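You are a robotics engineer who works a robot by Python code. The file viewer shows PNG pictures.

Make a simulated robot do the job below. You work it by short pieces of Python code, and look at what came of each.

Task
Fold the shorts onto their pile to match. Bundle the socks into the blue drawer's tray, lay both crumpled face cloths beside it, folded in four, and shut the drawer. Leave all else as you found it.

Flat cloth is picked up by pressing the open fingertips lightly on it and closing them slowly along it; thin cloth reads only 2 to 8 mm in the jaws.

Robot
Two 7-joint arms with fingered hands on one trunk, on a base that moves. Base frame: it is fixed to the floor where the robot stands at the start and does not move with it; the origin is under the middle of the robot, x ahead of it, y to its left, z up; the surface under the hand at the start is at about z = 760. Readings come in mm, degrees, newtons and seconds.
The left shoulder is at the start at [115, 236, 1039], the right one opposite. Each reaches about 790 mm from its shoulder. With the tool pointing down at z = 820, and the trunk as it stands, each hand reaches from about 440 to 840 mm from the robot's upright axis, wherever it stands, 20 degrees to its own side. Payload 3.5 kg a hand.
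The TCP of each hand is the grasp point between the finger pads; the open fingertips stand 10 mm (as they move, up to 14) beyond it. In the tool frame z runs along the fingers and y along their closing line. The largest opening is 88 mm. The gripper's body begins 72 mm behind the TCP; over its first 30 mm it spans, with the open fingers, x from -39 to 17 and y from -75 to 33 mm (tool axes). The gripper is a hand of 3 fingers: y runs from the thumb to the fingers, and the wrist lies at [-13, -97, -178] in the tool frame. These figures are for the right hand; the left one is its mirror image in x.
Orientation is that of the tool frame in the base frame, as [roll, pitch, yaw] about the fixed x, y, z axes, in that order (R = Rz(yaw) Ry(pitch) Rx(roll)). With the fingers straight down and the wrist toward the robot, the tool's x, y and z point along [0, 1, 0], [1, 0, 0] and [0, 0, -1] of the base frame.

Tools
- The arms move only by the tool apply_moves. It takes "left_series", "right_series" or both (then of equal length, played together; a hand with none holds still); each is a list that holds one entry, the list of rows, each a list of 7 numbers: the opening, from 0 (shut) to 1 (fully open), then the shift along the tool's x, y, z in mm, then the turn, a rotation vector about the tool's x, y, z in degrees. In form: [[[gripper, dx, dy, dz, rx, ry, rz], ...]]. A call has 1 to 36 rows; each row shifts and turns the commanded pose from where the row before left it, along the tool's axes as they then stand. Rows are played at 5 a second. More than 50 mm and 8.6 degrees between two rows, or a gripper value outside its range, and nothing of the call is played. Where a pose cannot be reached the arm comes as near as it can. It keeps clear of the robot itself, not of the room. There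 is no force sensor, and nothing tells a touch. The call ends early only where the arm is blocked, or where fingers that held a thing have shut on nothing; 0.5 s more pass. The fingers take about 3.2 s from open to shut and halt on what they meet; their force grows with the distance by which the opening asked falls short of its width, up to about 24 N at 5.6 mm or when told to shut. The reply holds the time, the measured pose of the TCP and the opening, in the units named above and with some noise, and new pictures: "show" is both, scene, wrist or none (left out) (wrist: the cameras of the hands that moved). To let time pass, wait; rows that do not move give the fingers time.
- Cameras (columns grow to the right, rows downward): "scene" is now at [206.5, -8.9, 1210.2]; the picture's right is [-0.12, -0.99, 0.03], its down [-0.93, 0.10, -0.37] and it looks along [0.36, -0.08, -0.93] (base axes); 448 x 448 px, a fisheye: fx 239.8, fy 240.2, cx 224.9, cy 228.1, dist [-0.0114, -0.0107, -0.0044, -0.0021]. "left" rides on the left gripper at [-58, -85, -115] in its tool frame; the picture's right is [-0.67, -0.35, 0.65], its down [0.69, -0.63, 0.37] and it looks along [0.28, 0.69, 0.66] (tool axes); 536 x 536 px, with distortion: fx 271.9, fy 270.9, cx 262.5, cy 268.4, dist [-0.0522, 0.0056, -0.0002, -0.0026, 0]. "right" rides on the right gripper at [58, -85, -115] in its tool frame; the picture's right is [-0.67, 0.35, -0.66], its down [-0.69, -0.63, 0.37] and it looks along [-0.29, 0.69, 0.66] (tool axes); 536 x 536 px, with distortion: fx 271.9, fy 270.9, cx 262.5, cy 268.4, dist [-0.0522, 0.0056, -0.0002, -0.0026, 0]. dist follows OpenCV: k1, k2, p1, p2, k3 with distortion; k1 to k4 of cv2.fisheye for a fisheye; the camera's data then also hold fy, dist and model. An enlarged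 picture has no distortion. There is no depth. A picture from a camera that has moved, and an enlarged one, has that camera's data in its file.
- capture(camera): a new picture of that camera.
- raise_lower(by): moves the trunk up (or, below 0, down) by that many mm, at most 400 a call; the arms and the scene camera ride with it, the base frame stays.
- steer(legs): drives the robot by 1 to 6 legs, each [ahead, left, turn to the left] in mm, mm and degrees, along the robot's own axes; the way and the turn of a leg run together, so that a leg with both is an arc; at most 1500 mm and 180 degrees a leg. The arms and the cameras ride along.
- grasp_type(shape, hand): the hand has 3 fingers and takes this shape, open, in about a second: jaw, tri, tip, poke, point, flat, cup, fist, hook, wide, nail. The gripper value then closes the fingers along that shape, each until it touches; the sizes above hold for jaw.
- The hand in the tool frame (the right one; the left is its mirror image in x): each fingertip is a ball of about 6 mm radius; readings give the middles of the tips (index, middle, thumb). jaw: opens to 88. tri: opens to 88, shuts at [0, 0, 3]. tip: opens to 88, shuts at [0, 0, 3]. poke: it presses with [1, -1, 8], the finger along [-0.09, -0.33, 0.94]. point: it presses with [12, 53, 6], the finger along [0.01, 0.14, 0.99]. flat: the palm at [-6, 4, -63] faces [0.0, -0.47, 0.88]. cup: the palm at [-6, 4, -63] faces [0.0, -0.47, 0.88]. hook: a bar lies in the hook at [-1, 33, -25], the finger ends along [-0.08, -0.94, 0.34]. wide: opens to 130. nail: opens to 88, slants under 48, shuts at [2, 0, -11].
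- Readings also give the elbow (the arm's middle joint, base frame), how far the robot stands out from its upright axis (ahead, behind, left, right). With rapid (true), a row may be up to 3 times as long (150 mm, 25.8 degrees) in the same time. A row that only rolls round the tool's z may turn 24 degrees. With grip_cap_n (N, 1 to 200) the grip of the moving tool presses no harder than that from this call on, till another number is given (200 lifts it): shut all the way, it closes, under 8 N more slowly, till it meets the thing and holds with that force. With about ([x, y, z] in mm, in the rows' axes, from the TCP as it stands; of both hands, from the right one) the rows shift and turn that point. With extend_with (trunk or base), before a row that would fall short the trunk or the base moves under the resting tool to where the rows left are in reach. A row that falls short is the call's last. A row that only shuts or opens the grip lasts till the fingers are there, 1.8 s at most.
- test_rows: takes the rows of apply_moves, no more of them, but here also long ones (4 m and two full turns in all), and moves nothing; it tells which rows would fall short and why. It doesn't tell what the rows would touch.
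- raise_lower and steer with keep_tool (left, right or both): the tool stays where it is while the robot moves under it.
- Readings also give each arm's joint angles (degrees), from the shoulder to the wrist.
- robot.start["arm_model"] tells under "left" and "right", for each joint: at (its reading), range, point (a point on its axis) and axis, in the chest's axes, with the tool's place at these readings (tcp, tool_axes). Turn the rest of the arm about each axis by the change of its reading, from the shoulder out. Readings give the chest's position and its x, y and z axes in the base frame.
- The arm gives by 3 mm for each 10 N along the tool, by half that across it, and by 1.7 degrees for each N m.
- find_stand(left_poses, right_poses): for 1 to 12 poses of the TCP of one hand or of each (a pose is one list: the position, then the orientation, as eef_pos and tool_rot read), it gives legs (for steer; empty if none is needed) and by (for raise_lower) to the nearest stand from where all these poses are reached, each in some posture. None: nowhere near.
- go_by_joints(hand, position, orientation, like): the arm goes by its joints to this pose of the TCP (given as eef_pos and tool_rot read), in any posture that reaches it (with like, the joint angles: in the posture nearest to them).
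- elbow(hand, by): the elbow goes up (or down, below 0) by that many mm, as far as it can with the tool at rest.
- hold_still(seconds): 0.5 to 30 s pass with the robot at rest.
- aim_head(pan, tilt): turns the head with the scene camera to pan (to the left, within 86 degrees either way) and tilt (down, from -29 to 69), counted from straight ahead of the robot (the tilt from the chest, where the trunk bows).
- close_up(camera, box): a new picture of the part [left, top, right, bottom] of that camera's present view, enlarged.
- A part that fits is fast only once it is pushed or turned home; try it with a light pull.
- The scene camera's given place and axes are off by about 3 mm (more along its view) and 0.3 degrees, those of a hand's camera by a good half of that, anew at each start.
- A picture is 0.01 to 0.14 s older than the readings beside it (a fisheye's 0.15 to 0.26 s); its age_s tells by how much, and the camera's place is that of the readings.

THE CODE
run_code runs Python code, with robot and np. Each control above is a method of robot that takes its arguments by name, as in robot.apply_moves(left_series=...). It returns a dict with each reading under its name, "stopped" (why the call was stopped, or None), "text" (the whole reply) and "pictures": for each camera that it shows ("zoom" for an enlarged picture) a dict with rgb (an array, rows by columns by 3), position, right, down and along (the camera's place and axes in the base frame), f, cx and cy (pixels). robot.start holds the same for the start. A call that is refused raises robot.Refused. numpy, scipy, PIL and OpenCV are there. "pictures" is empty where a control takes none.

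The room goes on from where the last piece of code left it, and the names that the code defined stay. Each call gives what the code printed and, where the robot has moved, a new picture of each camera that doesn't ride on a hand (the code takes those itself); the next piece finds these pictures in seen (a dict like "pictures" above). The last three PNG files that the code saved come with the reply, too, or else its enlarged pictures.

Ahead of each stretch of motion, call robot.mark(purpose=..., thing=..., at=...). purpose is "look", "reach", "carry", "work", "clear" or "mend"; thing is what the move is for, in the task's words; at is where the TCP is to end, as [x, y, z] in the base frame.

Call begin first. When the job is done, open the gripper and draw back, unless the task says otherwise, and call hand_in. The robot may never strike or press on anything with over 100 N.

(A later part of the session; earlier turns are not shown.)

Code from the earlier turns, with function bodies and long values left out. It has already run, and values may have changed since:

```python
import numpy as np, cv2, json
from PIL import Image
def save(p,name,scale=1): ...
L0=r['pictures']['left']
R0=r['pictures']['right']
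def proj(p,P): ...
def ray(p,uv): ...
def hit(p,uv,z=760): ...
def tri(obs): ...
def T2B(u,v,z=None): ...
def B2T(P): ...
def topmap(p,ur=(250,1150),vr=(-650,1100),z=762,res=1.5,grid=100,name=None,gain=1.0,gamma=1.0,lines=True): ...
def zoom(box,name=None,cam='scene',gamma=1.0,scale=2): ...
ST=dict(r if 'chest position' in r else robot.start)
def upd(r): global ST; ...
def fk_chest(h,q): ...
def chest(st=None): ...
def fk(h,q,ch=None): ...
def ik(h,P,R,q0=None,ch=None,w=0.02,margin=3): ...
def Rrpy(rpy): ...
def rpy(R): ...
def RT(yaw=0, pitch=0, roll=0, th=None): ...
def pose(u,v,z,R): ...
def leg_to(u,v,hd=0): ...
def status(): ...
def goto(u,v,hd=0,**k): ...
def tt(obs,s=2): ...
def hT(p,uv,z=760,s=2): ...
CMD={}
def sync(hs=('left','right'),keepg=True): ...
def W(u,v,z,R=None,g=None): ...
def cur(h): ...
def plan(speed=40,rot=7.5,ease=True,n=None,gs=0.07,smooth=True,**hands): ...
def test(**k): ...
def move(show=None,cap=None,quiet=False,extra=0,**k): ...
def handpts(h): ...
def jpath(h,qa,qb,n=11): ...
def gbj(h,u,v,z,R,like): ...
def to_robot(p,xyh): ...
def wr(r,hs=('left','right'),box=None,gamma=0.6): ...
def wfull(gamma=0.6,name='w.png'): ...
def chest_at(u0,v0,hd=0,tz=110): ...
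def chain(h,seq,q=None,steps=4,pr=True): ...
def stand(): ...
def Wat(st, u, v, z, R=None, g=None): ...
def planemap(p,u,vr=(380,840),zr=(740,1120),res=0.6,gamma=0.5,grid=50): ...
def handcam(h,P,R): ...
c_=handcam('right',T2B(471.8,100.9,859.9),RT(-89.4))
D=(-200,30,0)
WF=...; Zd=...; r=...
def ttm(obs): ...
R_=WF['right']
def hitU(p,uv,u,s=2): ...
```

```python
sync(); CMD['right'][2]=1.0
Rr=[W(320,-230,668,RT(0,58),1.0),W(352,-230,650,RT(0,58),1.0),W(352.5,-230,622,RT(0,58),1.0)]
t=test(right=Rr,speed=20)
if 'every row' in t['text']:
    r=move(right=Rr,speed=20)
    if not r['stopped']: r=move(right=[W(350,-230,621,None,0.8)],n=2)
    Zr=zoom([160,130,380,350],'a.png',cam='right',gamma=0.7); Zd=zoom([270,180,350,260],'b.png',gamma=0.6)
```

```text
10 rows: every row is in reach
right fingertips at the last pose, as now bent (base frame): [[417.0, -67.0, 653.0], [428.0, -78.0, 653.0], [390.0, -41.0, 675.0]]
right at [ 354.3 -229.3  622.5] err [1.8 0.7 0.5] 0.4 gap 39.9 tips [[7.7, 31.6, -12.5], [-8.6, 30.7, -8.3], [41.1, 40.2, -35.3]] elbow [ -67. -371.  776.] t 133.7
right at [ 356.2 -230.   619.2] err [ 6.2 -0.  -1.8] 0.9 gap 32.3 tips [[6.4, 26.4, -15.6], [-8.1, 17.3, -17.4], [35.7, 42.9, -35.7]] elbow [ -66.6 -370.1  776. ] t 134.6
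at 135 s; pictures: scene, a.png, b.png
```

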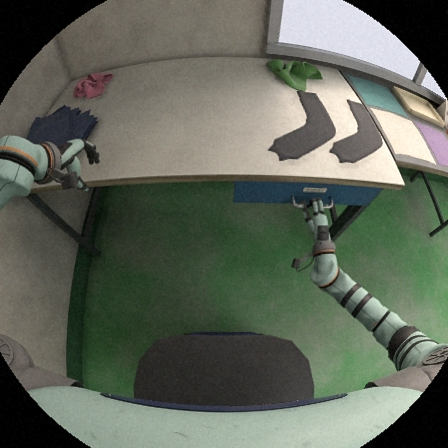

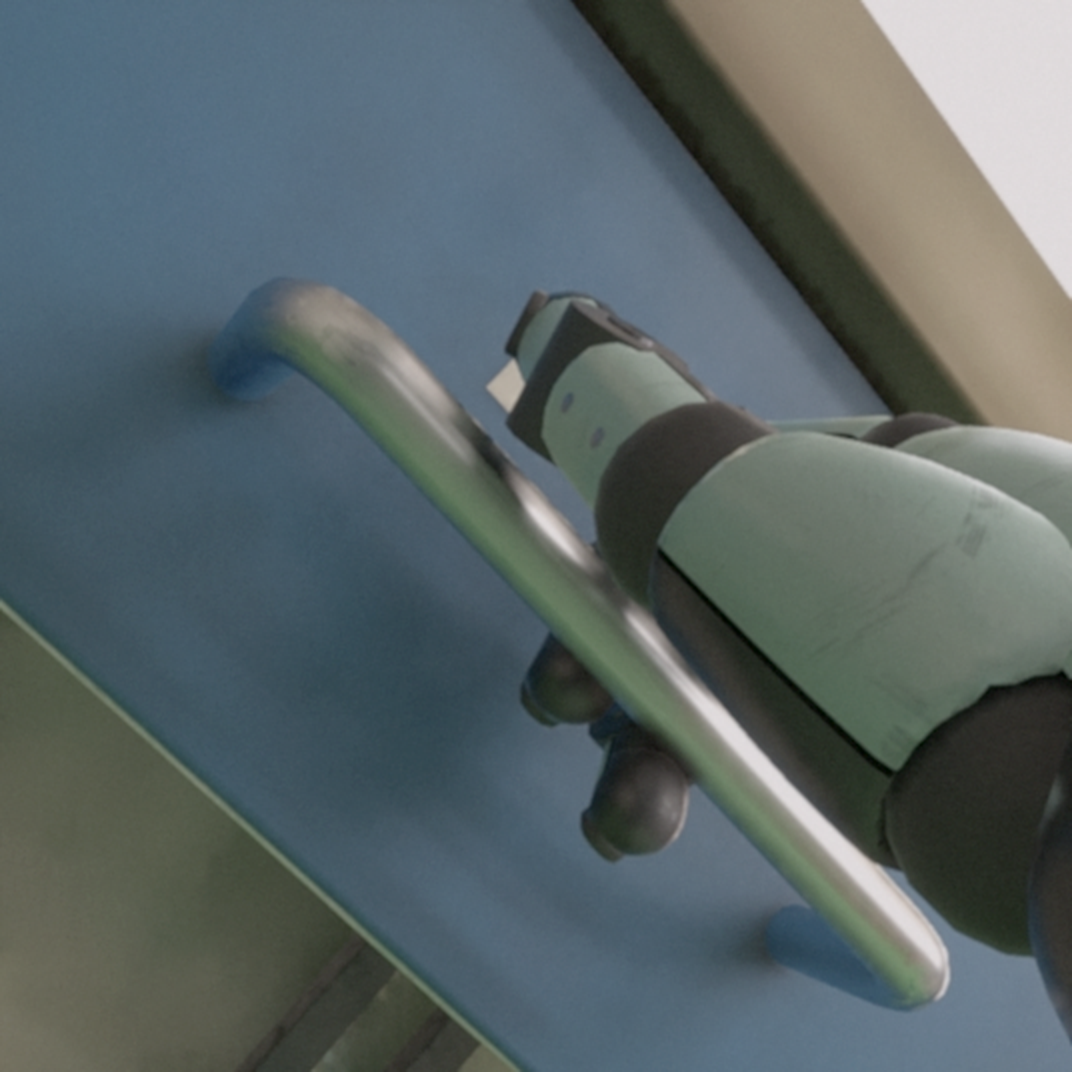

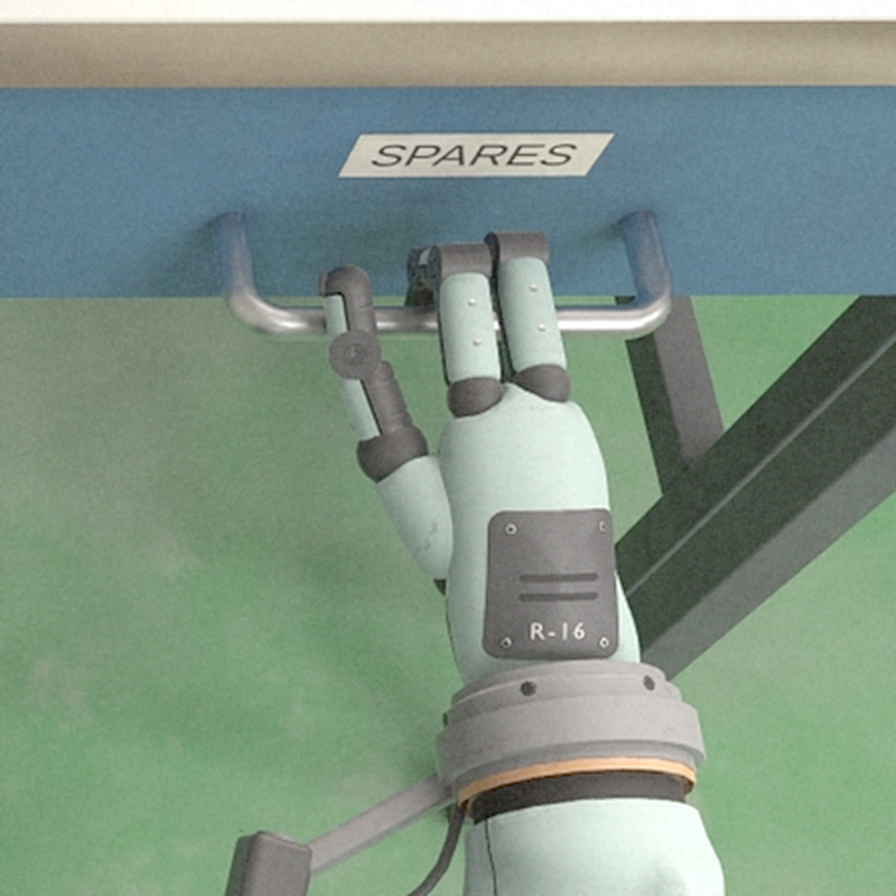

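```python
robot.mark(purpose="work", thing="blue drawer", at=list(T2B(110,-230,621)))
r=move(right=[W(332,-230,621)],speed=5,ease=False)
lag=B2T(ST['right_eef_pos'])[0]-332
if not r['stopped'] and lag<8:
    r=move(right=[W(150,-230,621)],speed=18)
Zd=zoom([210,150,400,340],'b.png',gamma=0.7)
```

```text
right at [ 336.1 -230.1  619.2] err [ 4.1 -0.1 -1.8] 0.9 gap 32.7 tips [[6.4, 26.4, -15.6], [-8.1, 17.3, -17.4], [37.0, 42.8, -35.7]] elbow [ -82.9 -375.2  777. ] t 135.8
right at [ 154.8 -229.9  618.9] err [ 4.8  0.1 -2.1] 0.8 gap 32.7 tips [[7.5, 27.6, -16.0], [-8.1, 17.3, -17.4], [38.3, 42.4, -35.5]] elbow [-209.  -399.2  816. ] t 138.8
at 139 s; pictures: scene, b.png
```

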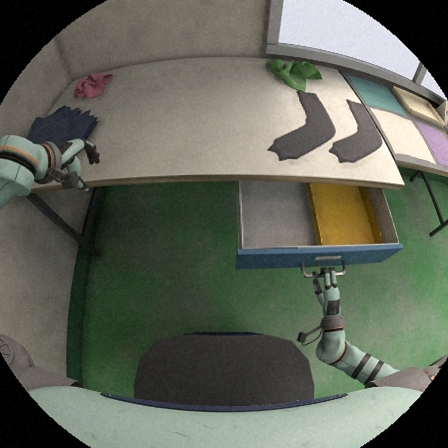

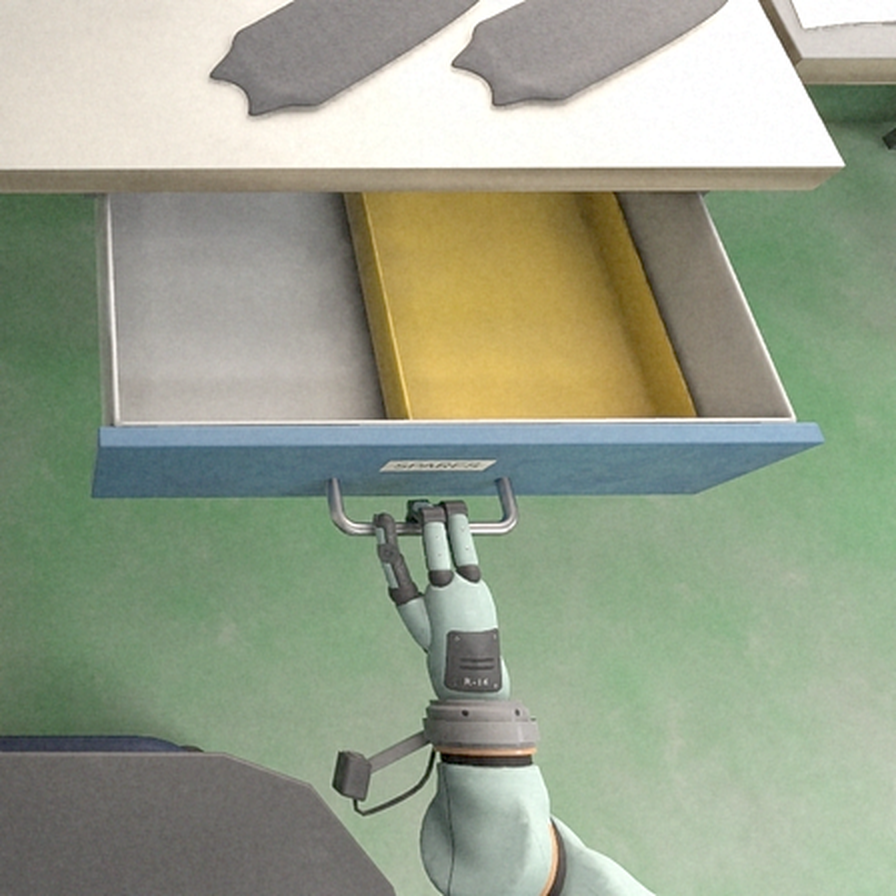

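```python
Zdr=Zd
print('tray',[hT(Zd,uv,z) for uv,z in [((360,195),665),((410,418),665),((345,195),630),((612,195),665),((697,416),665),((120,420),730),((793,418),730),((113,200),730)]])
robot.mark(purpose="clear", thing="blue drawer", at=list(T2B(200,-230,850)))
r=move(right=[W(153,-230,622,None,1.0)],n=2)
Rr=[W(152,-230,655,RT(0,58),1.0),W(150,-230,720,RT(0,50),1.0),W(230,-225,830,RT(0,30),1.0),W(420,-170,860,RT(0,10),1.0)]
t=test(right=Rr)
if 'every row' in t['text']:
    r=move(right=Rr,speed=35)
    r=upd(robot.grasp_type(shape='jaw',hand='right')); sync(); CMD['right'][2]=1.0
    Zs=zoom([250,80,400,180],'b.png',gamma=0.7); topmap(Zs,ur=(380,850),vr=(-560,-50),res=0.6,z=764,grid=50,name='a.png',gamma=0.8);
```

```text
tray [array([ 420.3, -223.6,  665. ]), array([ 224.8, -226.6,  665. ]), array([ 446.4, -226.6,  630. ]), array([ 418.8, -430. ,  665. ]), array([ 224.9, -432.6,  665. ]), array([199.7, -13.2, 730. ]), array([ 198. , -438.1,  730. ]), array([369. , -15.2, 730. ])]
right at [ 153.9 -230.   620.8] err [ 0.9 -0.  -1.2] 0.5 gap 39.9 tips [[6.8, 28.3, -13.2], [-8.0, 30.1, -8.8], [41.0, 41.0, -34.5]] elbow [-209.9 -398.8  816. ] t 139.6
13 rows: right hand would fall short: row 5, 6, 7, 8, 9, 10, 11, 12, 13 (row 5: joint 4 at its end (1 is at the shoulder); short by 27.0 mm and 4.0 degrees; another posture of the arm reaches the last pose; with extend_with the robot looks for a place from which the rows are in reach)
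right fingertips at the last pose, as now bent (base frame): [[473.0, 23.0, 877.0], [483.0, 11.0, 874.0], [468.0, 58.0, 901.0]]
at 140 s; pictures: scene
```

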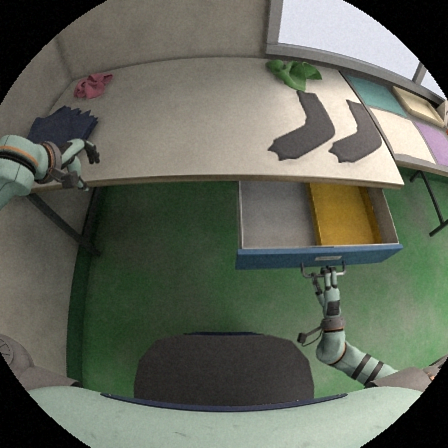

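```python
Rr=[W(152,-230,655,RT(0,58),1.0),W(152,-235,765,RT(0,58),1.0),W(290,-225,830,RT(0,48),1.0),W(450,-170,860,RT(0,10),1.0)]
t=test(right=Rr)
if 'every row' in t['text']:
    r=move(right=Rr,speed=35)
    r=upd(robot.grasp_type(shape='jaw',hand='right')); sync(); CMD['right'][2]=1.0
    r=goto(-35,-285); sync()
    Zs=zoom([130,90,350,310],'b.png',gamma=0.7); topmap(Zs,ur=(380,850),vr=(-560,-50),res=0.6,z=764,grid=50,name='a.png',gamma=0.8);
```

```text
15 rows: right hand would fall short: row 8, 9, 10, 11, 12, 13, 14, 15 (row 8: the arm would meet the robot's body; short by 12.0 mm and 1.0 degrees; another posture of the arm reaches the last pose; with extend_with the robot looks for a place from which the rows are in reach)
right fingertips at the last pose, as now bent (base frame): [[501.0, 34.0, 877.0], [510.0, 22.0, 874.0], [496.0, 69.0, 901.0]]
at 140 s; pictures: scene
```

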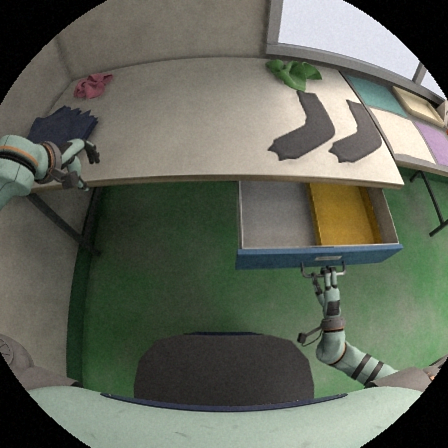

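```python
Rr=[W(152,-230,655,RT(0,58),1.0),W(154,-295,765,RT(0,58),1.0),W(300,-290,825,RT(0,48),1.0),W(480,-180,860,RT(0,10),1.0)]
t=test(right=Rr,speed=35)
if 'every row' in t['text']:
    r=move(right=Rr,speed=35)
    r=upd(robot.grasp_type(shape='jaw',hand='right')); sync(); CMD['right'][2]=1.0
    robot.mark(purpose="reach", thing="socks", at=list(T2B(735,-478,775)))
    r=goto(-35,-285); sync()
    Zs=zoom([130,90,350,310],'b.png',gamma=0.7); topmap(Zs,ur=(380,850),vr=(-560,-50),res=0.6,z=764,grid=50,name='a.png',gamma=0.8);
```

```text
18 rows: every row is in reach
right fingertips at the last pose, as now bent (base frame): [[532.0, 37.0, 878.0], [542.0, 24.0, 874.0], [527.0, 72.0, 902.0]]
right at [ 479.8 -178.3  860.7] err [-0.2  1.7  0.7] 0.2 gap 39.9 tips [[6.9, 28.1, -13.7], [-7.9, 31.3, -8.1], [41.5, 39.5, -34.6]] elbow [ 145.9 -385.7  965. ] t 143.7
t 147.6 stop None base uv [ -39.  -281.7] hd 0.2 chest z 1041.0 [-127.0, 327.0]
  left [451.  -21.5 889. ] [174.9, -0.2, 113.3] gap 51.5 q [48.3, 83.1, -21.8, 137.6, 84.3, -96.7, 94.7]
  right [ 644.6 -488.4  860.5] [169.8, 0.2, 113.2] gap 83.2 q [71.8, 54.5, -42.5, 95.7, 64.0, -85.2, 75.9]
at 148 s; pictures: scene, b.png, a.png
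```

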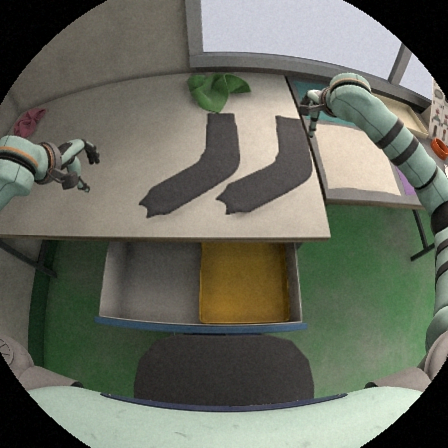

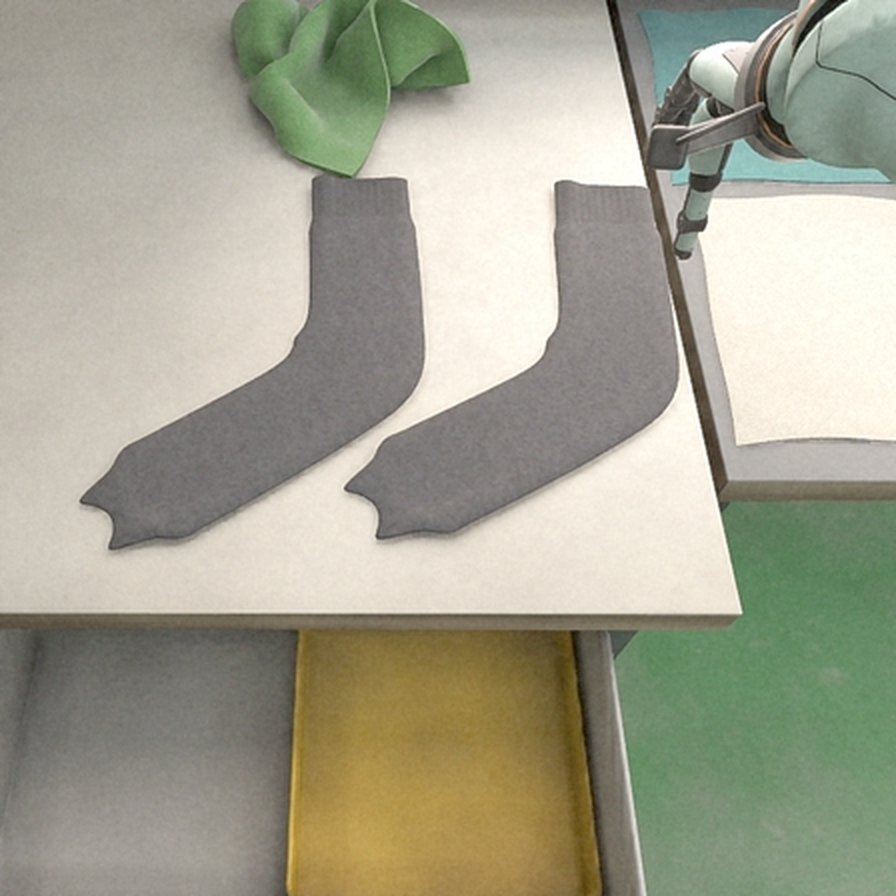

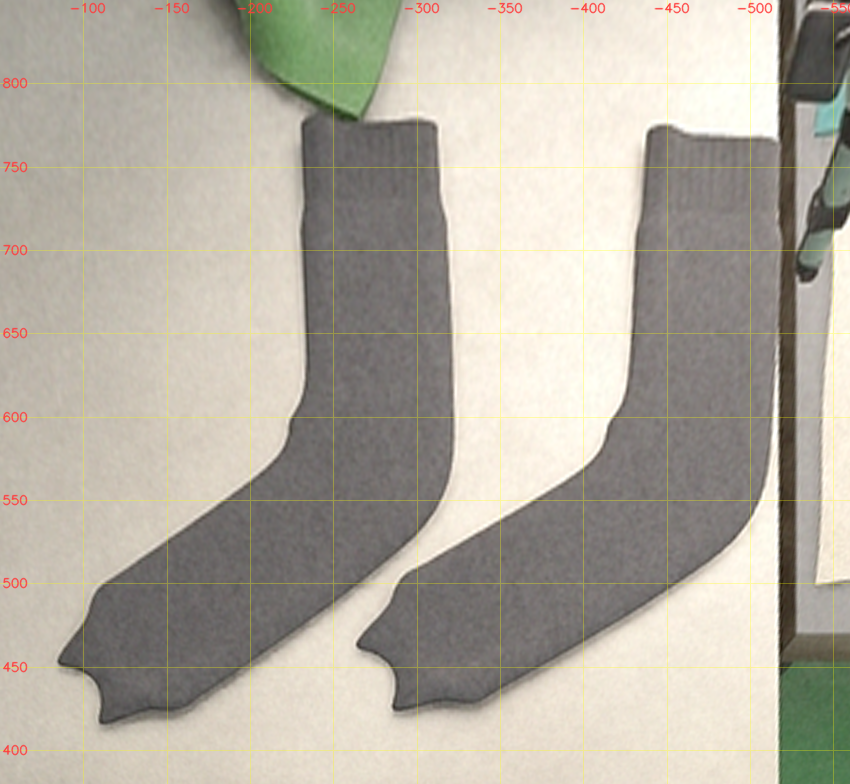

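```python
L=[W(470,-250,850,RT(-45,2),0.45),W(474,-329,795,RT(-59),0.45),W(474,-329,775,RT(-59),0.45)]
Rr=[W(705,-478,830,RT(0,3),0.55),W(725,-475,795,RT(0),0.45),W(725,-475,775,RT(0),0.45)]
t=test(left=L,right=Rr,speed=30)
def touch(hs,zmin=766,step=2.0,want=1.2):
    # go down in small steps until the arm gives by 'want' mm
    b={h:ST[h+'_eef_pos'][2]-CMD[h][0][2] for h in hs}; done={h:False for h in hs}
    while not all(done.values()):
        k={}
        for h in hs:
            if not done[h]: p=CMD[h][0].copy(); p[2]-=step; k[h]=[[p,None,None]]
        r=move(n=1,quiet=True,**k)
        for h in k:
            e=ST[h+'_eef_pos'][2]-CMD[h][0][2]-b[h]
            if e>want or CMD[h][0][2]<zmin or r['stopped']: done[h]=True; print(h,'touch z',ST[h+'_eef_pos'][2],'give',round(e,1),'cmd',round(CMD[h][0][2],1))
    return r
if 'every row' in t['text']:
    r=move(left=L,right=Rr,speed=30)
    r=touch(('left','right'),step=4.0,want=0.8)
    wr(r,gamma=0.8)
```

```text
14 rows: every row is in reach
left fingertips at the last pose, as now bent (base frame): [[587.0, -143.0, 772.0], [596.0, -131.0, 772.0], [538.0, -100.0, 772.0]]
right fingertips at the last pose, as now bent (base frame): [[896.0, -134.0, 773.0], [902.0, -147.0, 772.0], [807.0, -177.0, 774.0]]
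left at [ 474.4 -329.3  775.1] err [ 0.4 -0.3  0.1] 0.2 gap 38.9 tips [[-5.1, 25.6, 3.2], [9.1, 26.0, 3.8], [-0.4, -27.4, 2.9]] elbow [328.7  18.  883. ] t 151.2
right at [ 725.8 -475.9  774.4] err [ 0.8 -0.9 -0.6] 0.2 gap 39.6 tips [[5.0, 25.8, 3.3], [-9.2, 26.3, 2.9], [-0.3, -25.2, 2.8]] elbow [ 359.  -598.9  954. ] t 151.2
left touch z 772.0 give 0.9 cmd 771.0
right touch z 771.2 give 0.8 cmd 771.0
at 152 s; pictures: scene, w.png
```

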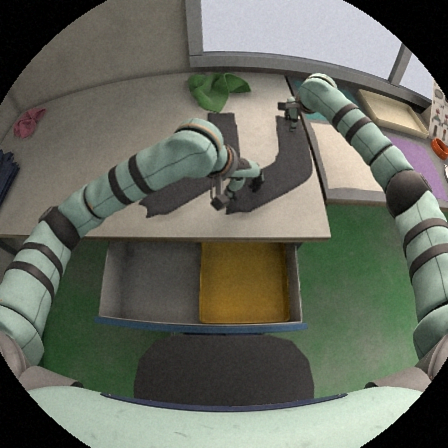

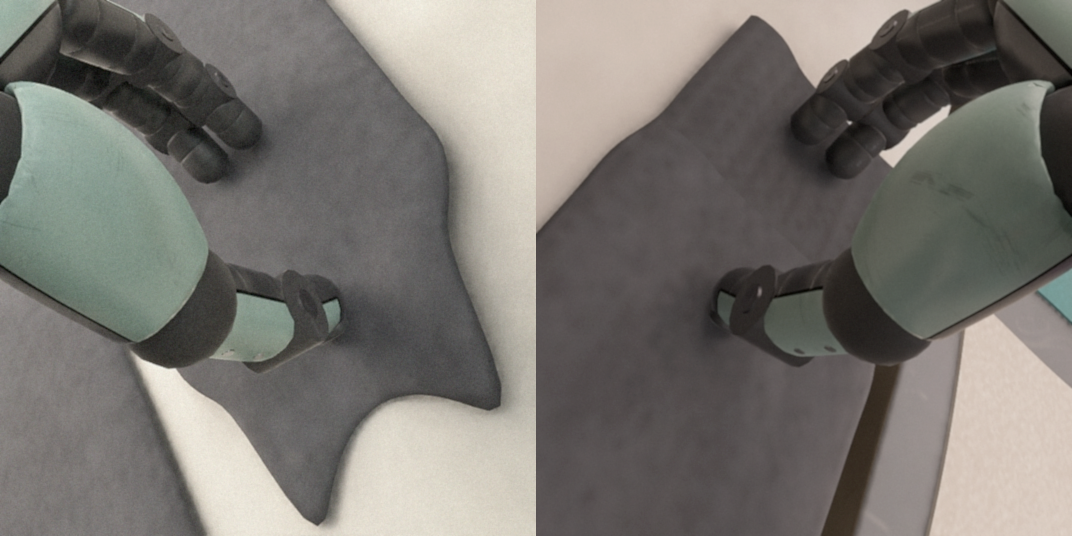

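```python
r=move(left=[W(484,-345,770,None,0.0)],right=[W(706,-475,769.5,None,0.0)],gs=0.045,ease=False,extra=2)
robot.mark(purpose="carry", thing="socks", at=list(T2B(714,-274,778)))
if min(ST['left_finger_gap'],ST['right_finger_gap'])>1.5:
    r=move(left=[W(487,-335,815),W(486,-260,825,RT(-57))],right=[W(703,-465,815),W(708,-380,825,RT(2))],speed=20)
wr(r,gamma=0.8); Zs=zoom([130,80,330,280],'b.png',gamma=0.7)
```

```text
left at [ 484.1 -345.9  771.5] err [ 0.1 -0.9  1.5] 0.2 gap 0.0 tips [[-4.8, -1.1, 1.6], [9.1, -5.6, 0.4], [2.7, 12.5, -1.9]] elbow [333.4   0.9 884. ] t 155.2
right at [ 707.1 -476.2  770.9] err [ 1.1 -1.2  1.4] 0.2 gap 5.0 tips [[7.1, 8.6, 3.1], [-9.2, 2.9, 0.3], [1.8, -2.5, 0.0]] elbow [ 348.6 -618.4  945. ] t 155.2
STOPPED stopped in row 12 (left hand): the held thing left the tool; the commanded pose is now the measured one
clock: 155.2
left_eef_pos: [580.3, -131.3, 771.5]
left_tool_rot: [-179.8, 0.0, 53.8]
left_finger_gap: 0.0
left_shape: jaw
left_fingertips: [[-4.8, -1.1, 1.6], [9.1, -5.6, 0.4], [2.7, 12.5, -1.9]]
left_joint angles: [69.6, 26.0, -49.4, 98.5, 74.7, -84.2, 37.8]
left_elbow: [307.0, 130.0, 884.0]
right_eef_pos: [836.4, -165.0, 770.9]
right_tool_rot: [179.9, -0.2, 112.8]
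right_finger_gap: 5.0
right_sha
at 156 s; pictures: scene, w.png, b.png
```

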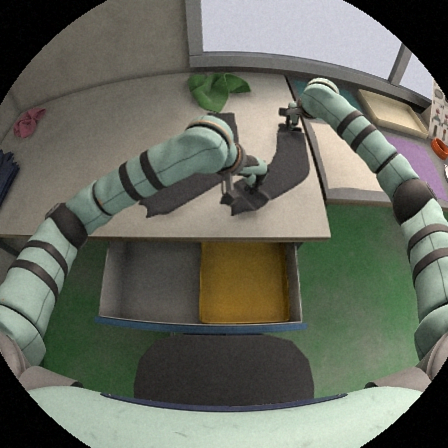

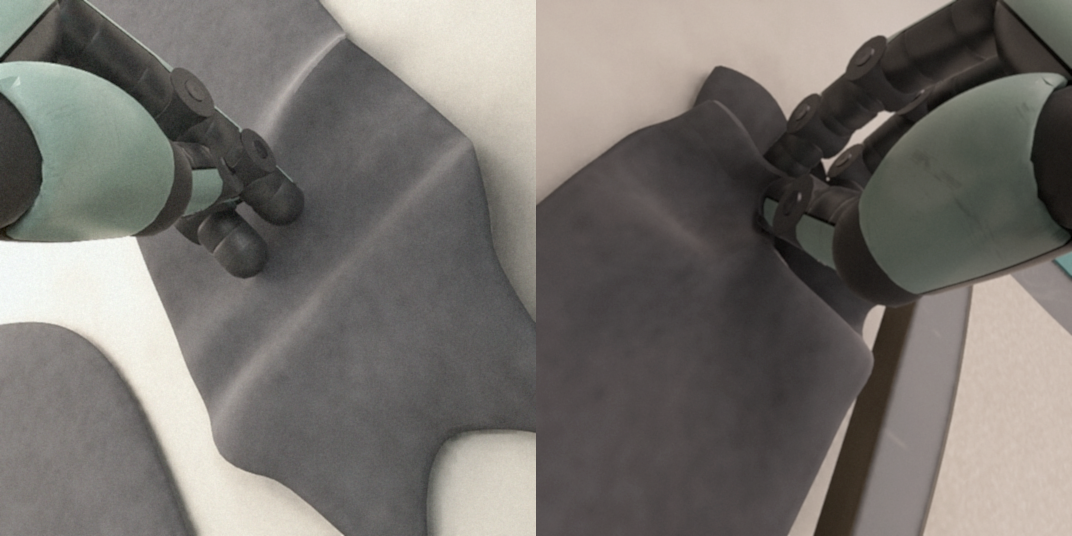

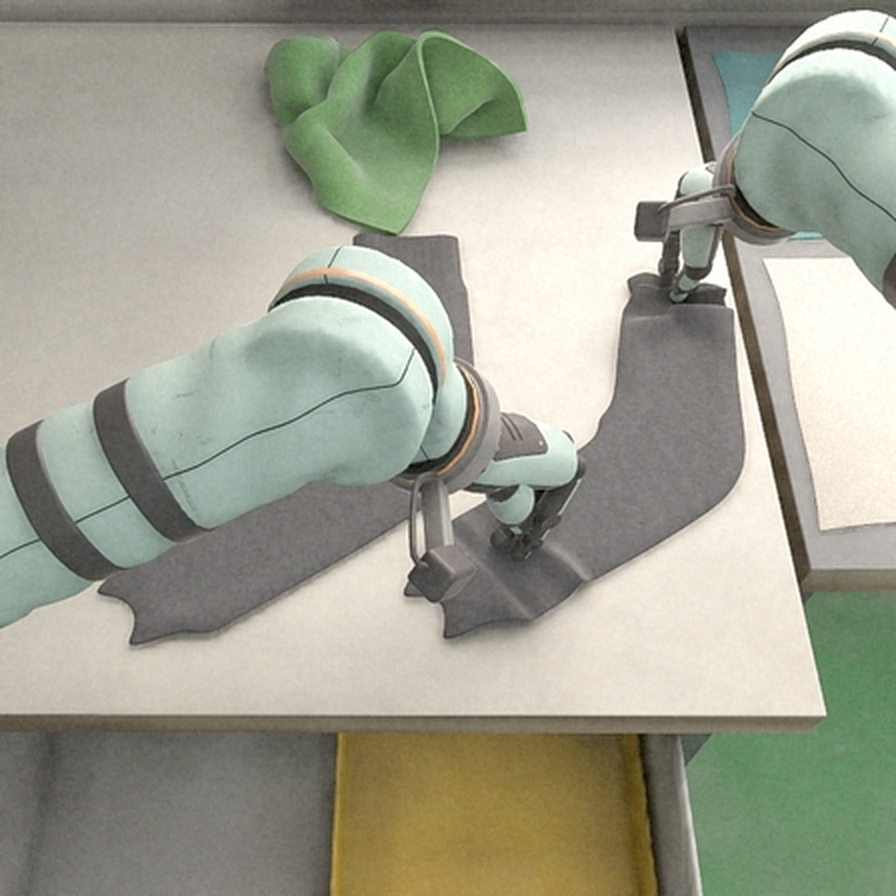

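```python
robot.mark(purpose="mend", thing="socks", at=list(T2B(460,-305,775)))
CMD['right'][2]=0.0; CMD['left'][2]=0.0
r=move(left=[W(484,-345,782,None,0.12),W(464,-312,790,RT(-59),0.55)],gs=0.065,cap=11)
wr(r,gamma=0.8)
PLs=robot.capture(camera='left')['pictures']['left']
topmap(PLs,ur=(400,580),vr=(-420,-240),res=0.3,z=764,grid=20,name='a.png',gamma=0.8);
```

```text
left at [ 464.6 -311.3  790.1] err [0.6 0.7 0.1] 0.1 gap 45.5 tips [[-4.3, 30.9, 3.7], [9.2, 29.6, 3.2], [1.1, -30.5, 1.6]] elbow [327.   37.2 891. ] t 159.0
at 159 s; pictures: scene, w.png, a.png
```

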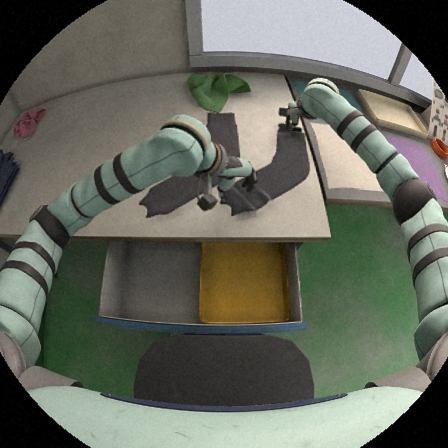

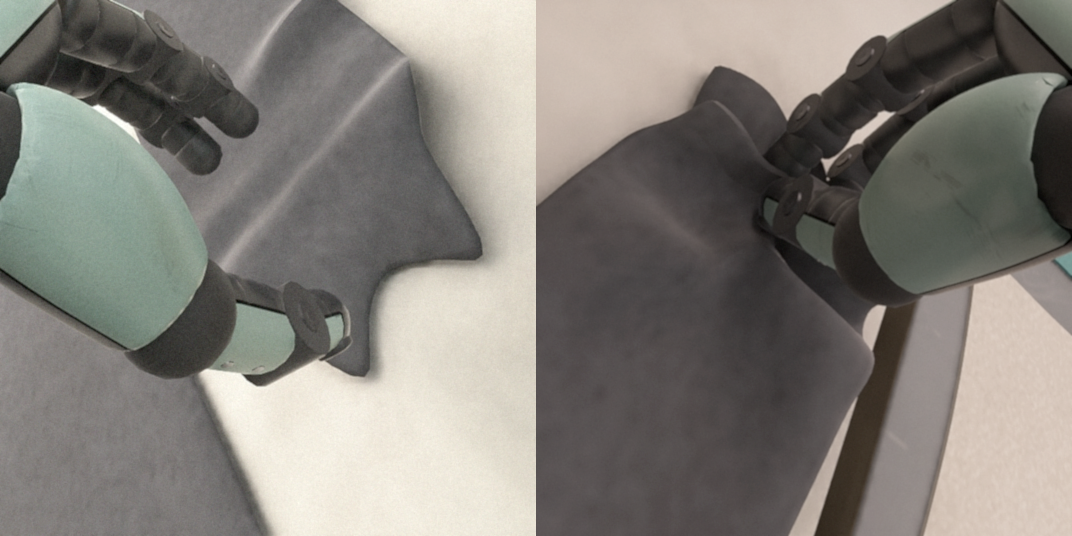

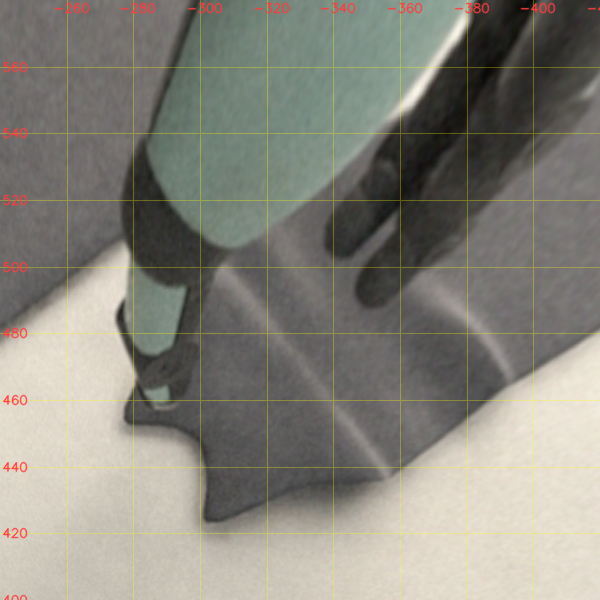

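```python
r=move(left=[W(459,-317,781),W(459,-317,769.5)],speed=10)
r=move(left=[W(470,-336,769.5,None,0.0)],gs=0.05,ease=False,extra=2,cap=11)
wr(r,gamma=0.8)
```

```text
left at [ 459.3 -317.2  771.2] err [ 0.3 -0.2  1.7] 0.2 gap 47.9 tips [[-4.3, 30.8, 4.0], [9.3, 30.0, 3.7], [0.6, -30.6, 1.6]] elbow [320.4  34.5 878. ] t 160.5
left at [ 470.2 -335.8  770.8] err [0.2 0.2 1.3] 0.0 gap 8.6 tips [[-5.3, 7.6, 2.1], [8.6, 8.8, 2.4], [-1.5, -5.0, 0.6]] elbow [328.4  14.9 881. ] t 163.3
at 163 s; pictures: scene, w.png
```

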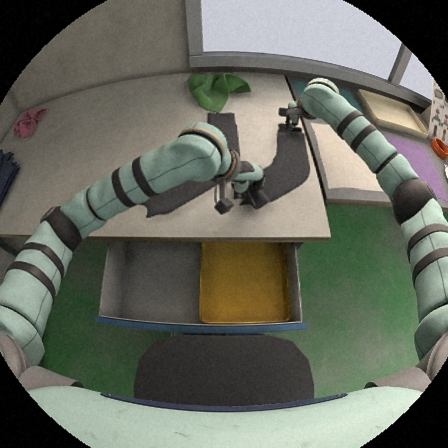

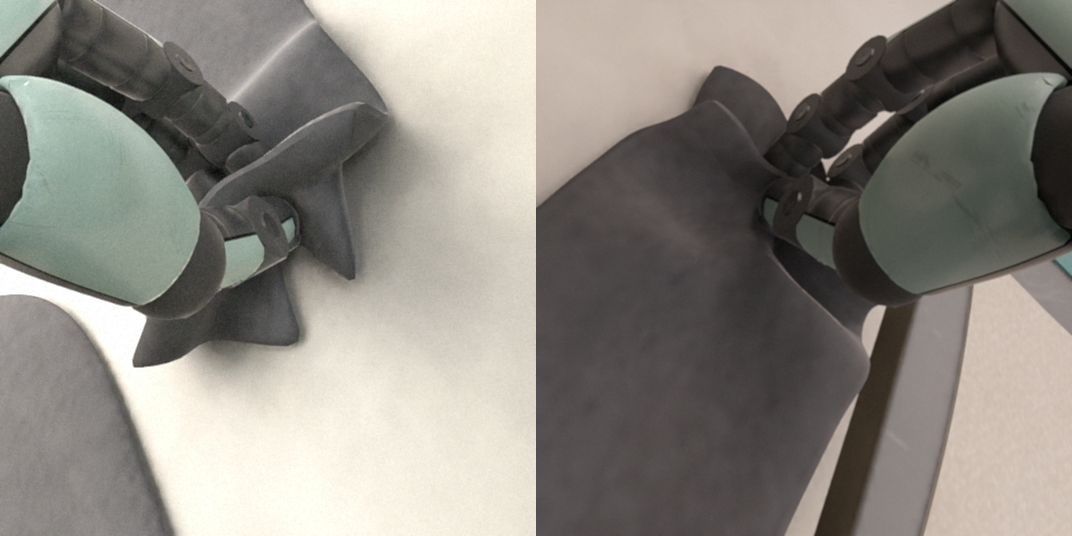

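```python
robot.mark(purpose="carry", thing="socks", at=list(T2B(714,-274,783)))
L=[W(473,-328,812),W(473,-240,822,RT(-57)),W(472,-165,808,RT(-55)),W(471,-153,785,RT(-55))]
Rr=[W(704,-467,812),W(708,-370,822,RT(2)),W(713,-287,808,RT(4)),W(714,-274,785,RT(4))]
t=test(left=L,right=Rr,speed=20)
if 'every row' in t['text']:
    r=move(left=L,right=Rr,speed=20)
    WF=wfull(0.8); Zs=zoom([130,80,300,250],'b.png',gamma=0.7); topmap(Zs,ur=(380,850),vr=(-460,-50),res=0.6,z=766,grid=50,name='a.png',gamma=0.8);
```

```text
15 rows: every row is in reach
left fingertips at the last pose, as now bent (base frame): [[498.0, 34.0, 783.0], [506.0, 45.0, 783.0], [489.0, 44.0, 784.0]]
right fingertips at the last pose, as now bent (base frame): [[768.0, 34.0, 781.0], [770.0, 17.0, 784.0], [761.0, 25.0, 784.0]]
left at [ 471.6 -152.4  785.1] err [0.6 0.6 0.1] 0.2 gap 7.6 tips [[-3.6, 8.1, 3.6], [8.6, 7.3, 1.7], [0.4, -4.7, 0.7]] elbow [253.6 157.  901. ] t 167.4
right at [ 715.6 -271.8  784.2] err [ 1.6  2.2 -0.8] 0.2 gap 4.6 tips [[7.1, 9.0, 3.0], [-9.2, 2.9, 0.3], [1.8, -2.5, 0.0]] elbow [ 365.  -432.3  988. ] t 167.4
at 167 s; pictures: scene, w.png, b.png, a.png
```

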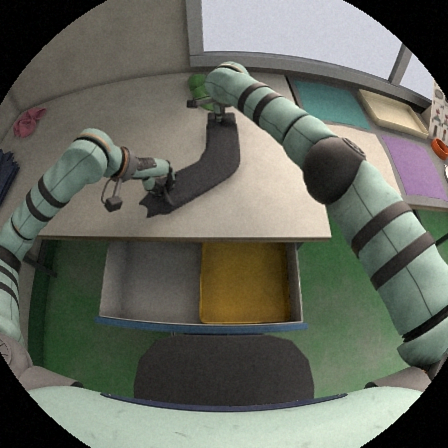

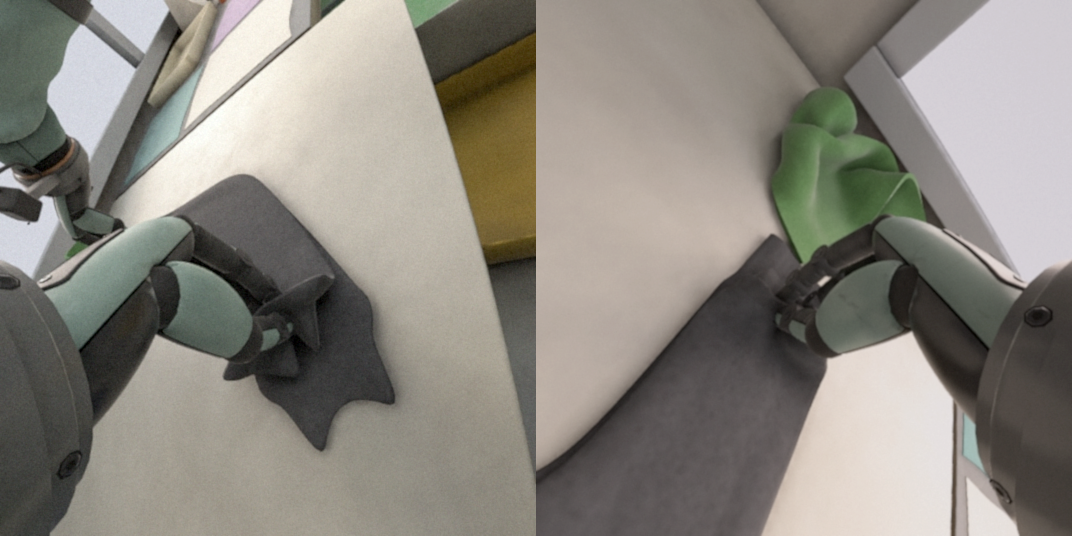

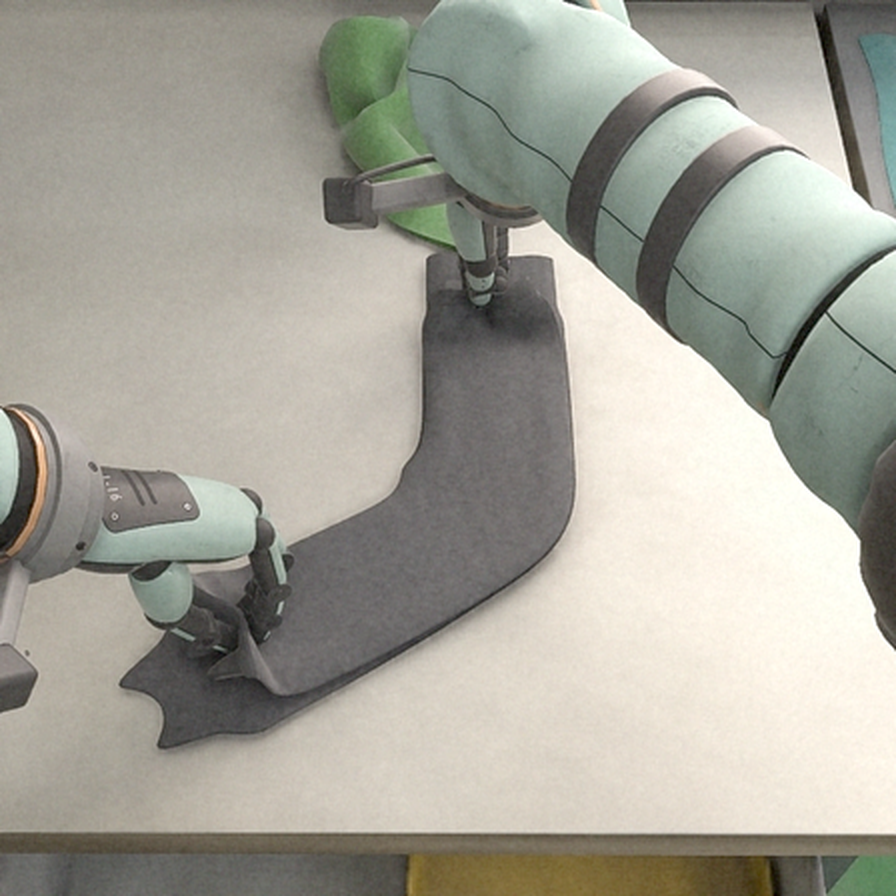

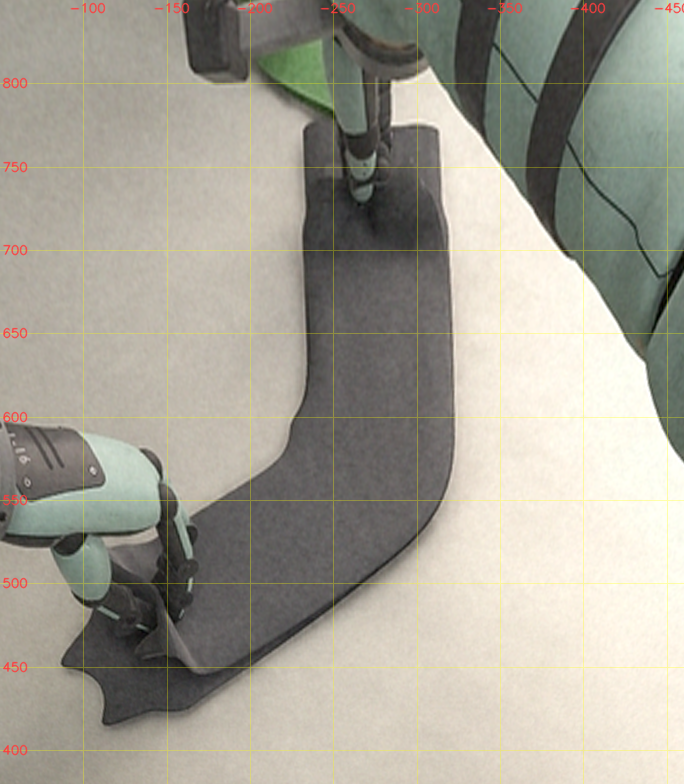

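```python
L=[W(471,-153,773.5,None,0.08),W(456,-131.5,773.5,None,0.68),W(452,-126,800,None,0.68),W(450,-40,880,RT(-30,5),0.55)]
Rr=[W(713,-274,773.5,None,0.06),W(735,-274,773.5,None,0.58),W(742,-278,795,None,0.58),W(760,-290,800,RT(0),0.5)]
r=move(left=L,right=Rr,speed=25,gs=0.06,smooth=False)
WF=wfull(0.8); Zs=zoom([130,80,300,250],'b.png',gamma=0.7)
a_=topmap(Zs,ur=(380,850),vr=(-360,-50),res=0.6,z=766,grid=50,gamma=0.8); b_=topmap(WF['right'],ur=(615,850),vr=(-360,-200),res=0.3,z=766,grid=20,gamma=0.8)
Image.fromarray(np.hstack([a_[:783],b_[:783]])).save('a.png')
```

```text
left at [ 467.8 -147.1  773.4] err [  17.8 -107.1 -106.6] 25.6 gap 22.8 tips [[-5.0, 18.3, 3.6], [8.8, 17.2, 2.8], [0.2, -16.9, 2.2]] elbow [244.4 160.8 896. ] t 168.9
right at [ 717.6 -272.   773. ] err [-42.4  18.  -27. ] 3.9 gap 23.8 tips [[5.1, 17.0, 2.8], [-9.1, 16.7, 3.3], [-0.4, -19.4, 2.1]] elbow [ 357.5 -406.3  997. ] t 168.9
at 170 s; pictures: scene, w.png, b.png, a.png
```

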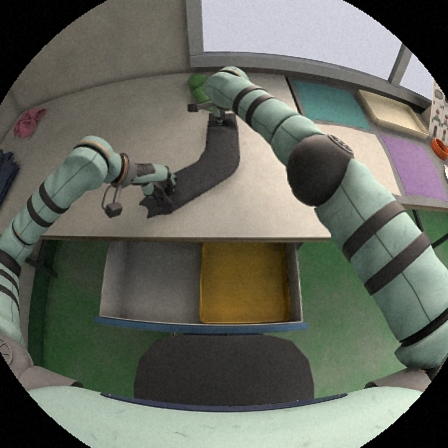

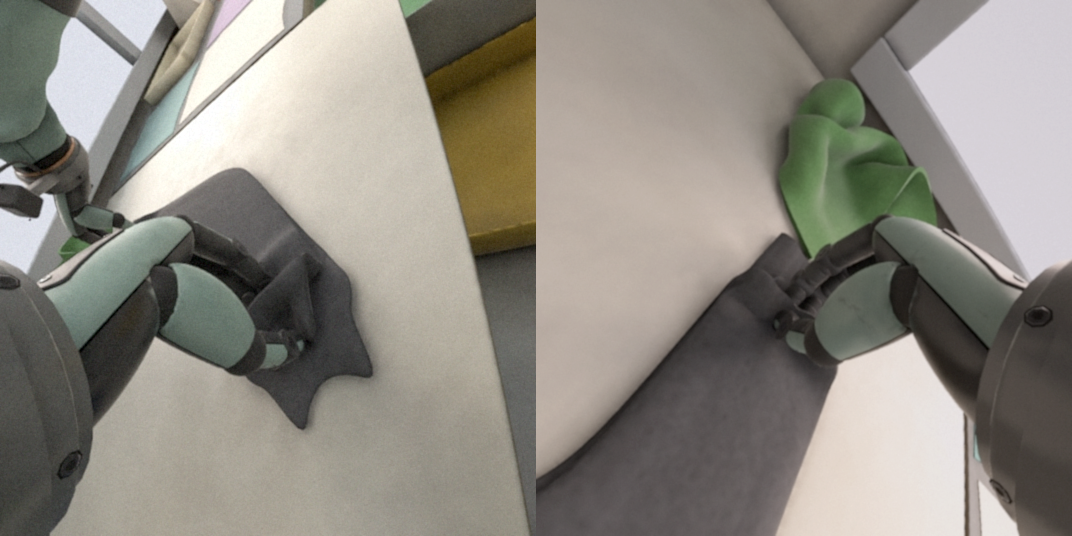

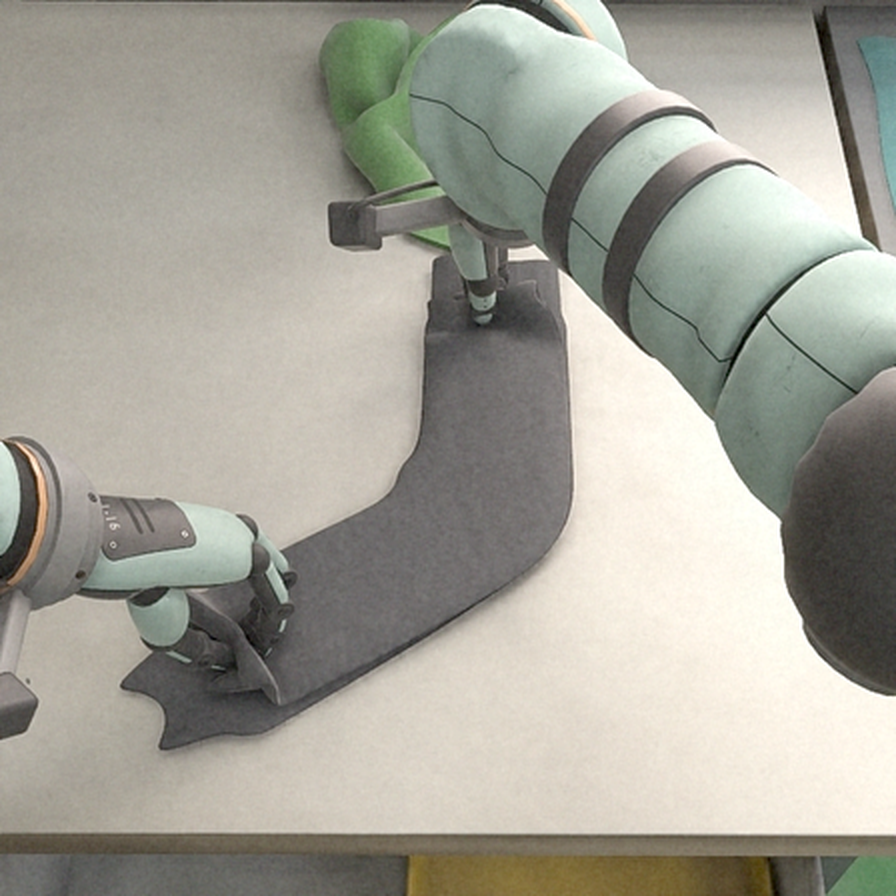

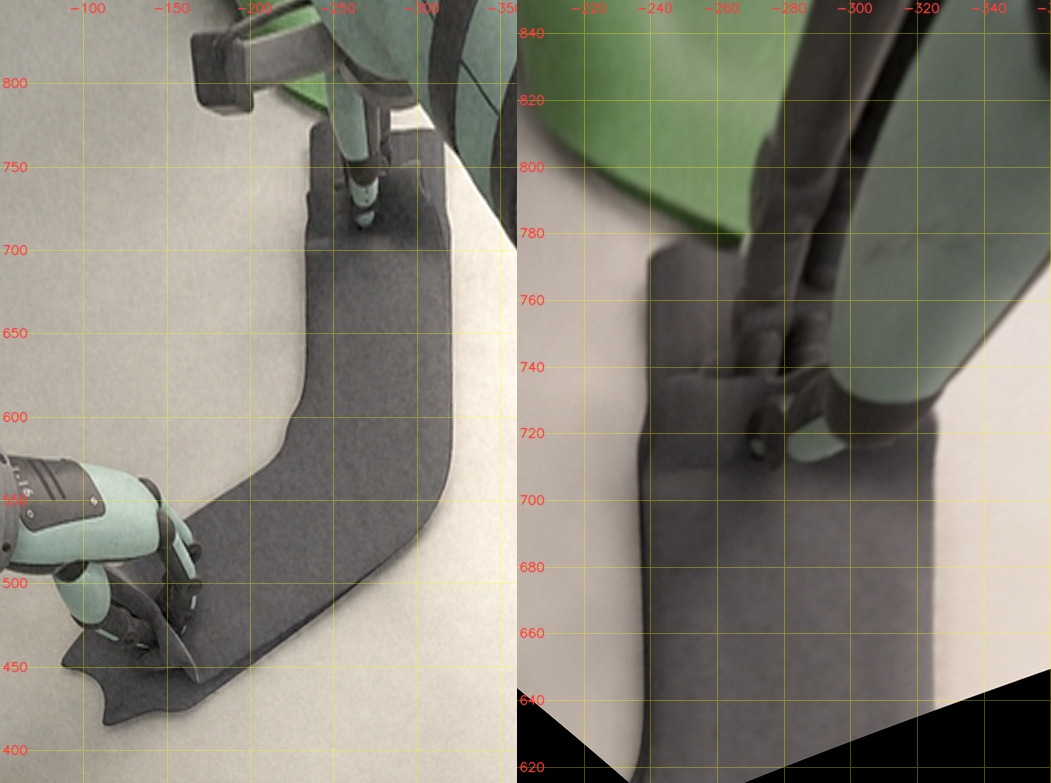

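```python
print(r['text'][:1500]); print([k for k in r])
```

```text
clock: 168.9
left_eef_pos: [488.2, 45.7, 773.4]
left_tool_rot: [179.8, 0.0, 57.6]
left_finger_gap: 22.8
left_shape: jaw
left_fingertips: [[-5.0, 18.3, 3.6], [8.8, 17.2, 2.8], [0.2, -16.9, 2.2]]
left_joint angles: [49.7, 55.2, -33.4, 117.2, 87.0, -79.1, 24.6]
left_elbow: [163.0, 243.0, 896.0]
right_eef_pos: [766.9, 27.3, 773.0]
right_tool_rot: [180.0, 0.2, 116.7]
right_finger_gap: 23.8
right_shape: jaw
right_fingertips: [[5.1, 17.0, 2.8], [-9.1, 16.7, 3.3], [-0.4, -19.4, 2.1]]
right_joint angles: [98.6, 2.4, -49.1, 13.3, 58.3, -60.1, 48.8]
right_elbow: [487.0, -236.0, 997.0]
right hand out of reach, approached as far as the arm can: row 5 (row 5: the arm is stretched; short by 3.0 mm and 0.0 degrees)
left joints allow a turn about the tool's z of: [260.0, -80.0]
right joints allow a turn about the tool's z of: [0.0, -20.0]
trunk travel left (down, up): [-127.0, 328.0]
robot x, y, heading: [73.1, -274.8, 23.0]
stands out: [800.0, 240.0, 520.0, 310.0]
chest position: [130.2, -253.1, 1040.7]
chest axes: [[0.8843, 0.3719, -0.2824], [-0.388, 0.9217, -0.0012], [0.2599, 0.1106, 0.9593]]
head pan, tilt: [0.0, 48.0]
['stopped', 'text', 'clock', 'left_eef_pos', 'left_tool_rot', 'left_finger_gap', 'left_shape', 'left_fingertips', 'left_joint angles', 'left_elbow', 'right_eef_pos', 'right_tool_rot', 'right_finger_gap', 'right_shape', 'right_fingertips', 'right_joint angles', 'right_elbow', 'right hand out of reach, approached as far as the arm can', "left joints allow a turn about the tool's z of", "right joints allow a turn about the tool's z of", 'trunk travel left (down, up)', 'robot x, y, heading', 'stands out', 'chest position', 'chest axes', 'head pan, tilt', 'pictures']
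at 170 s; pictures: none, as the robot has not moved
```

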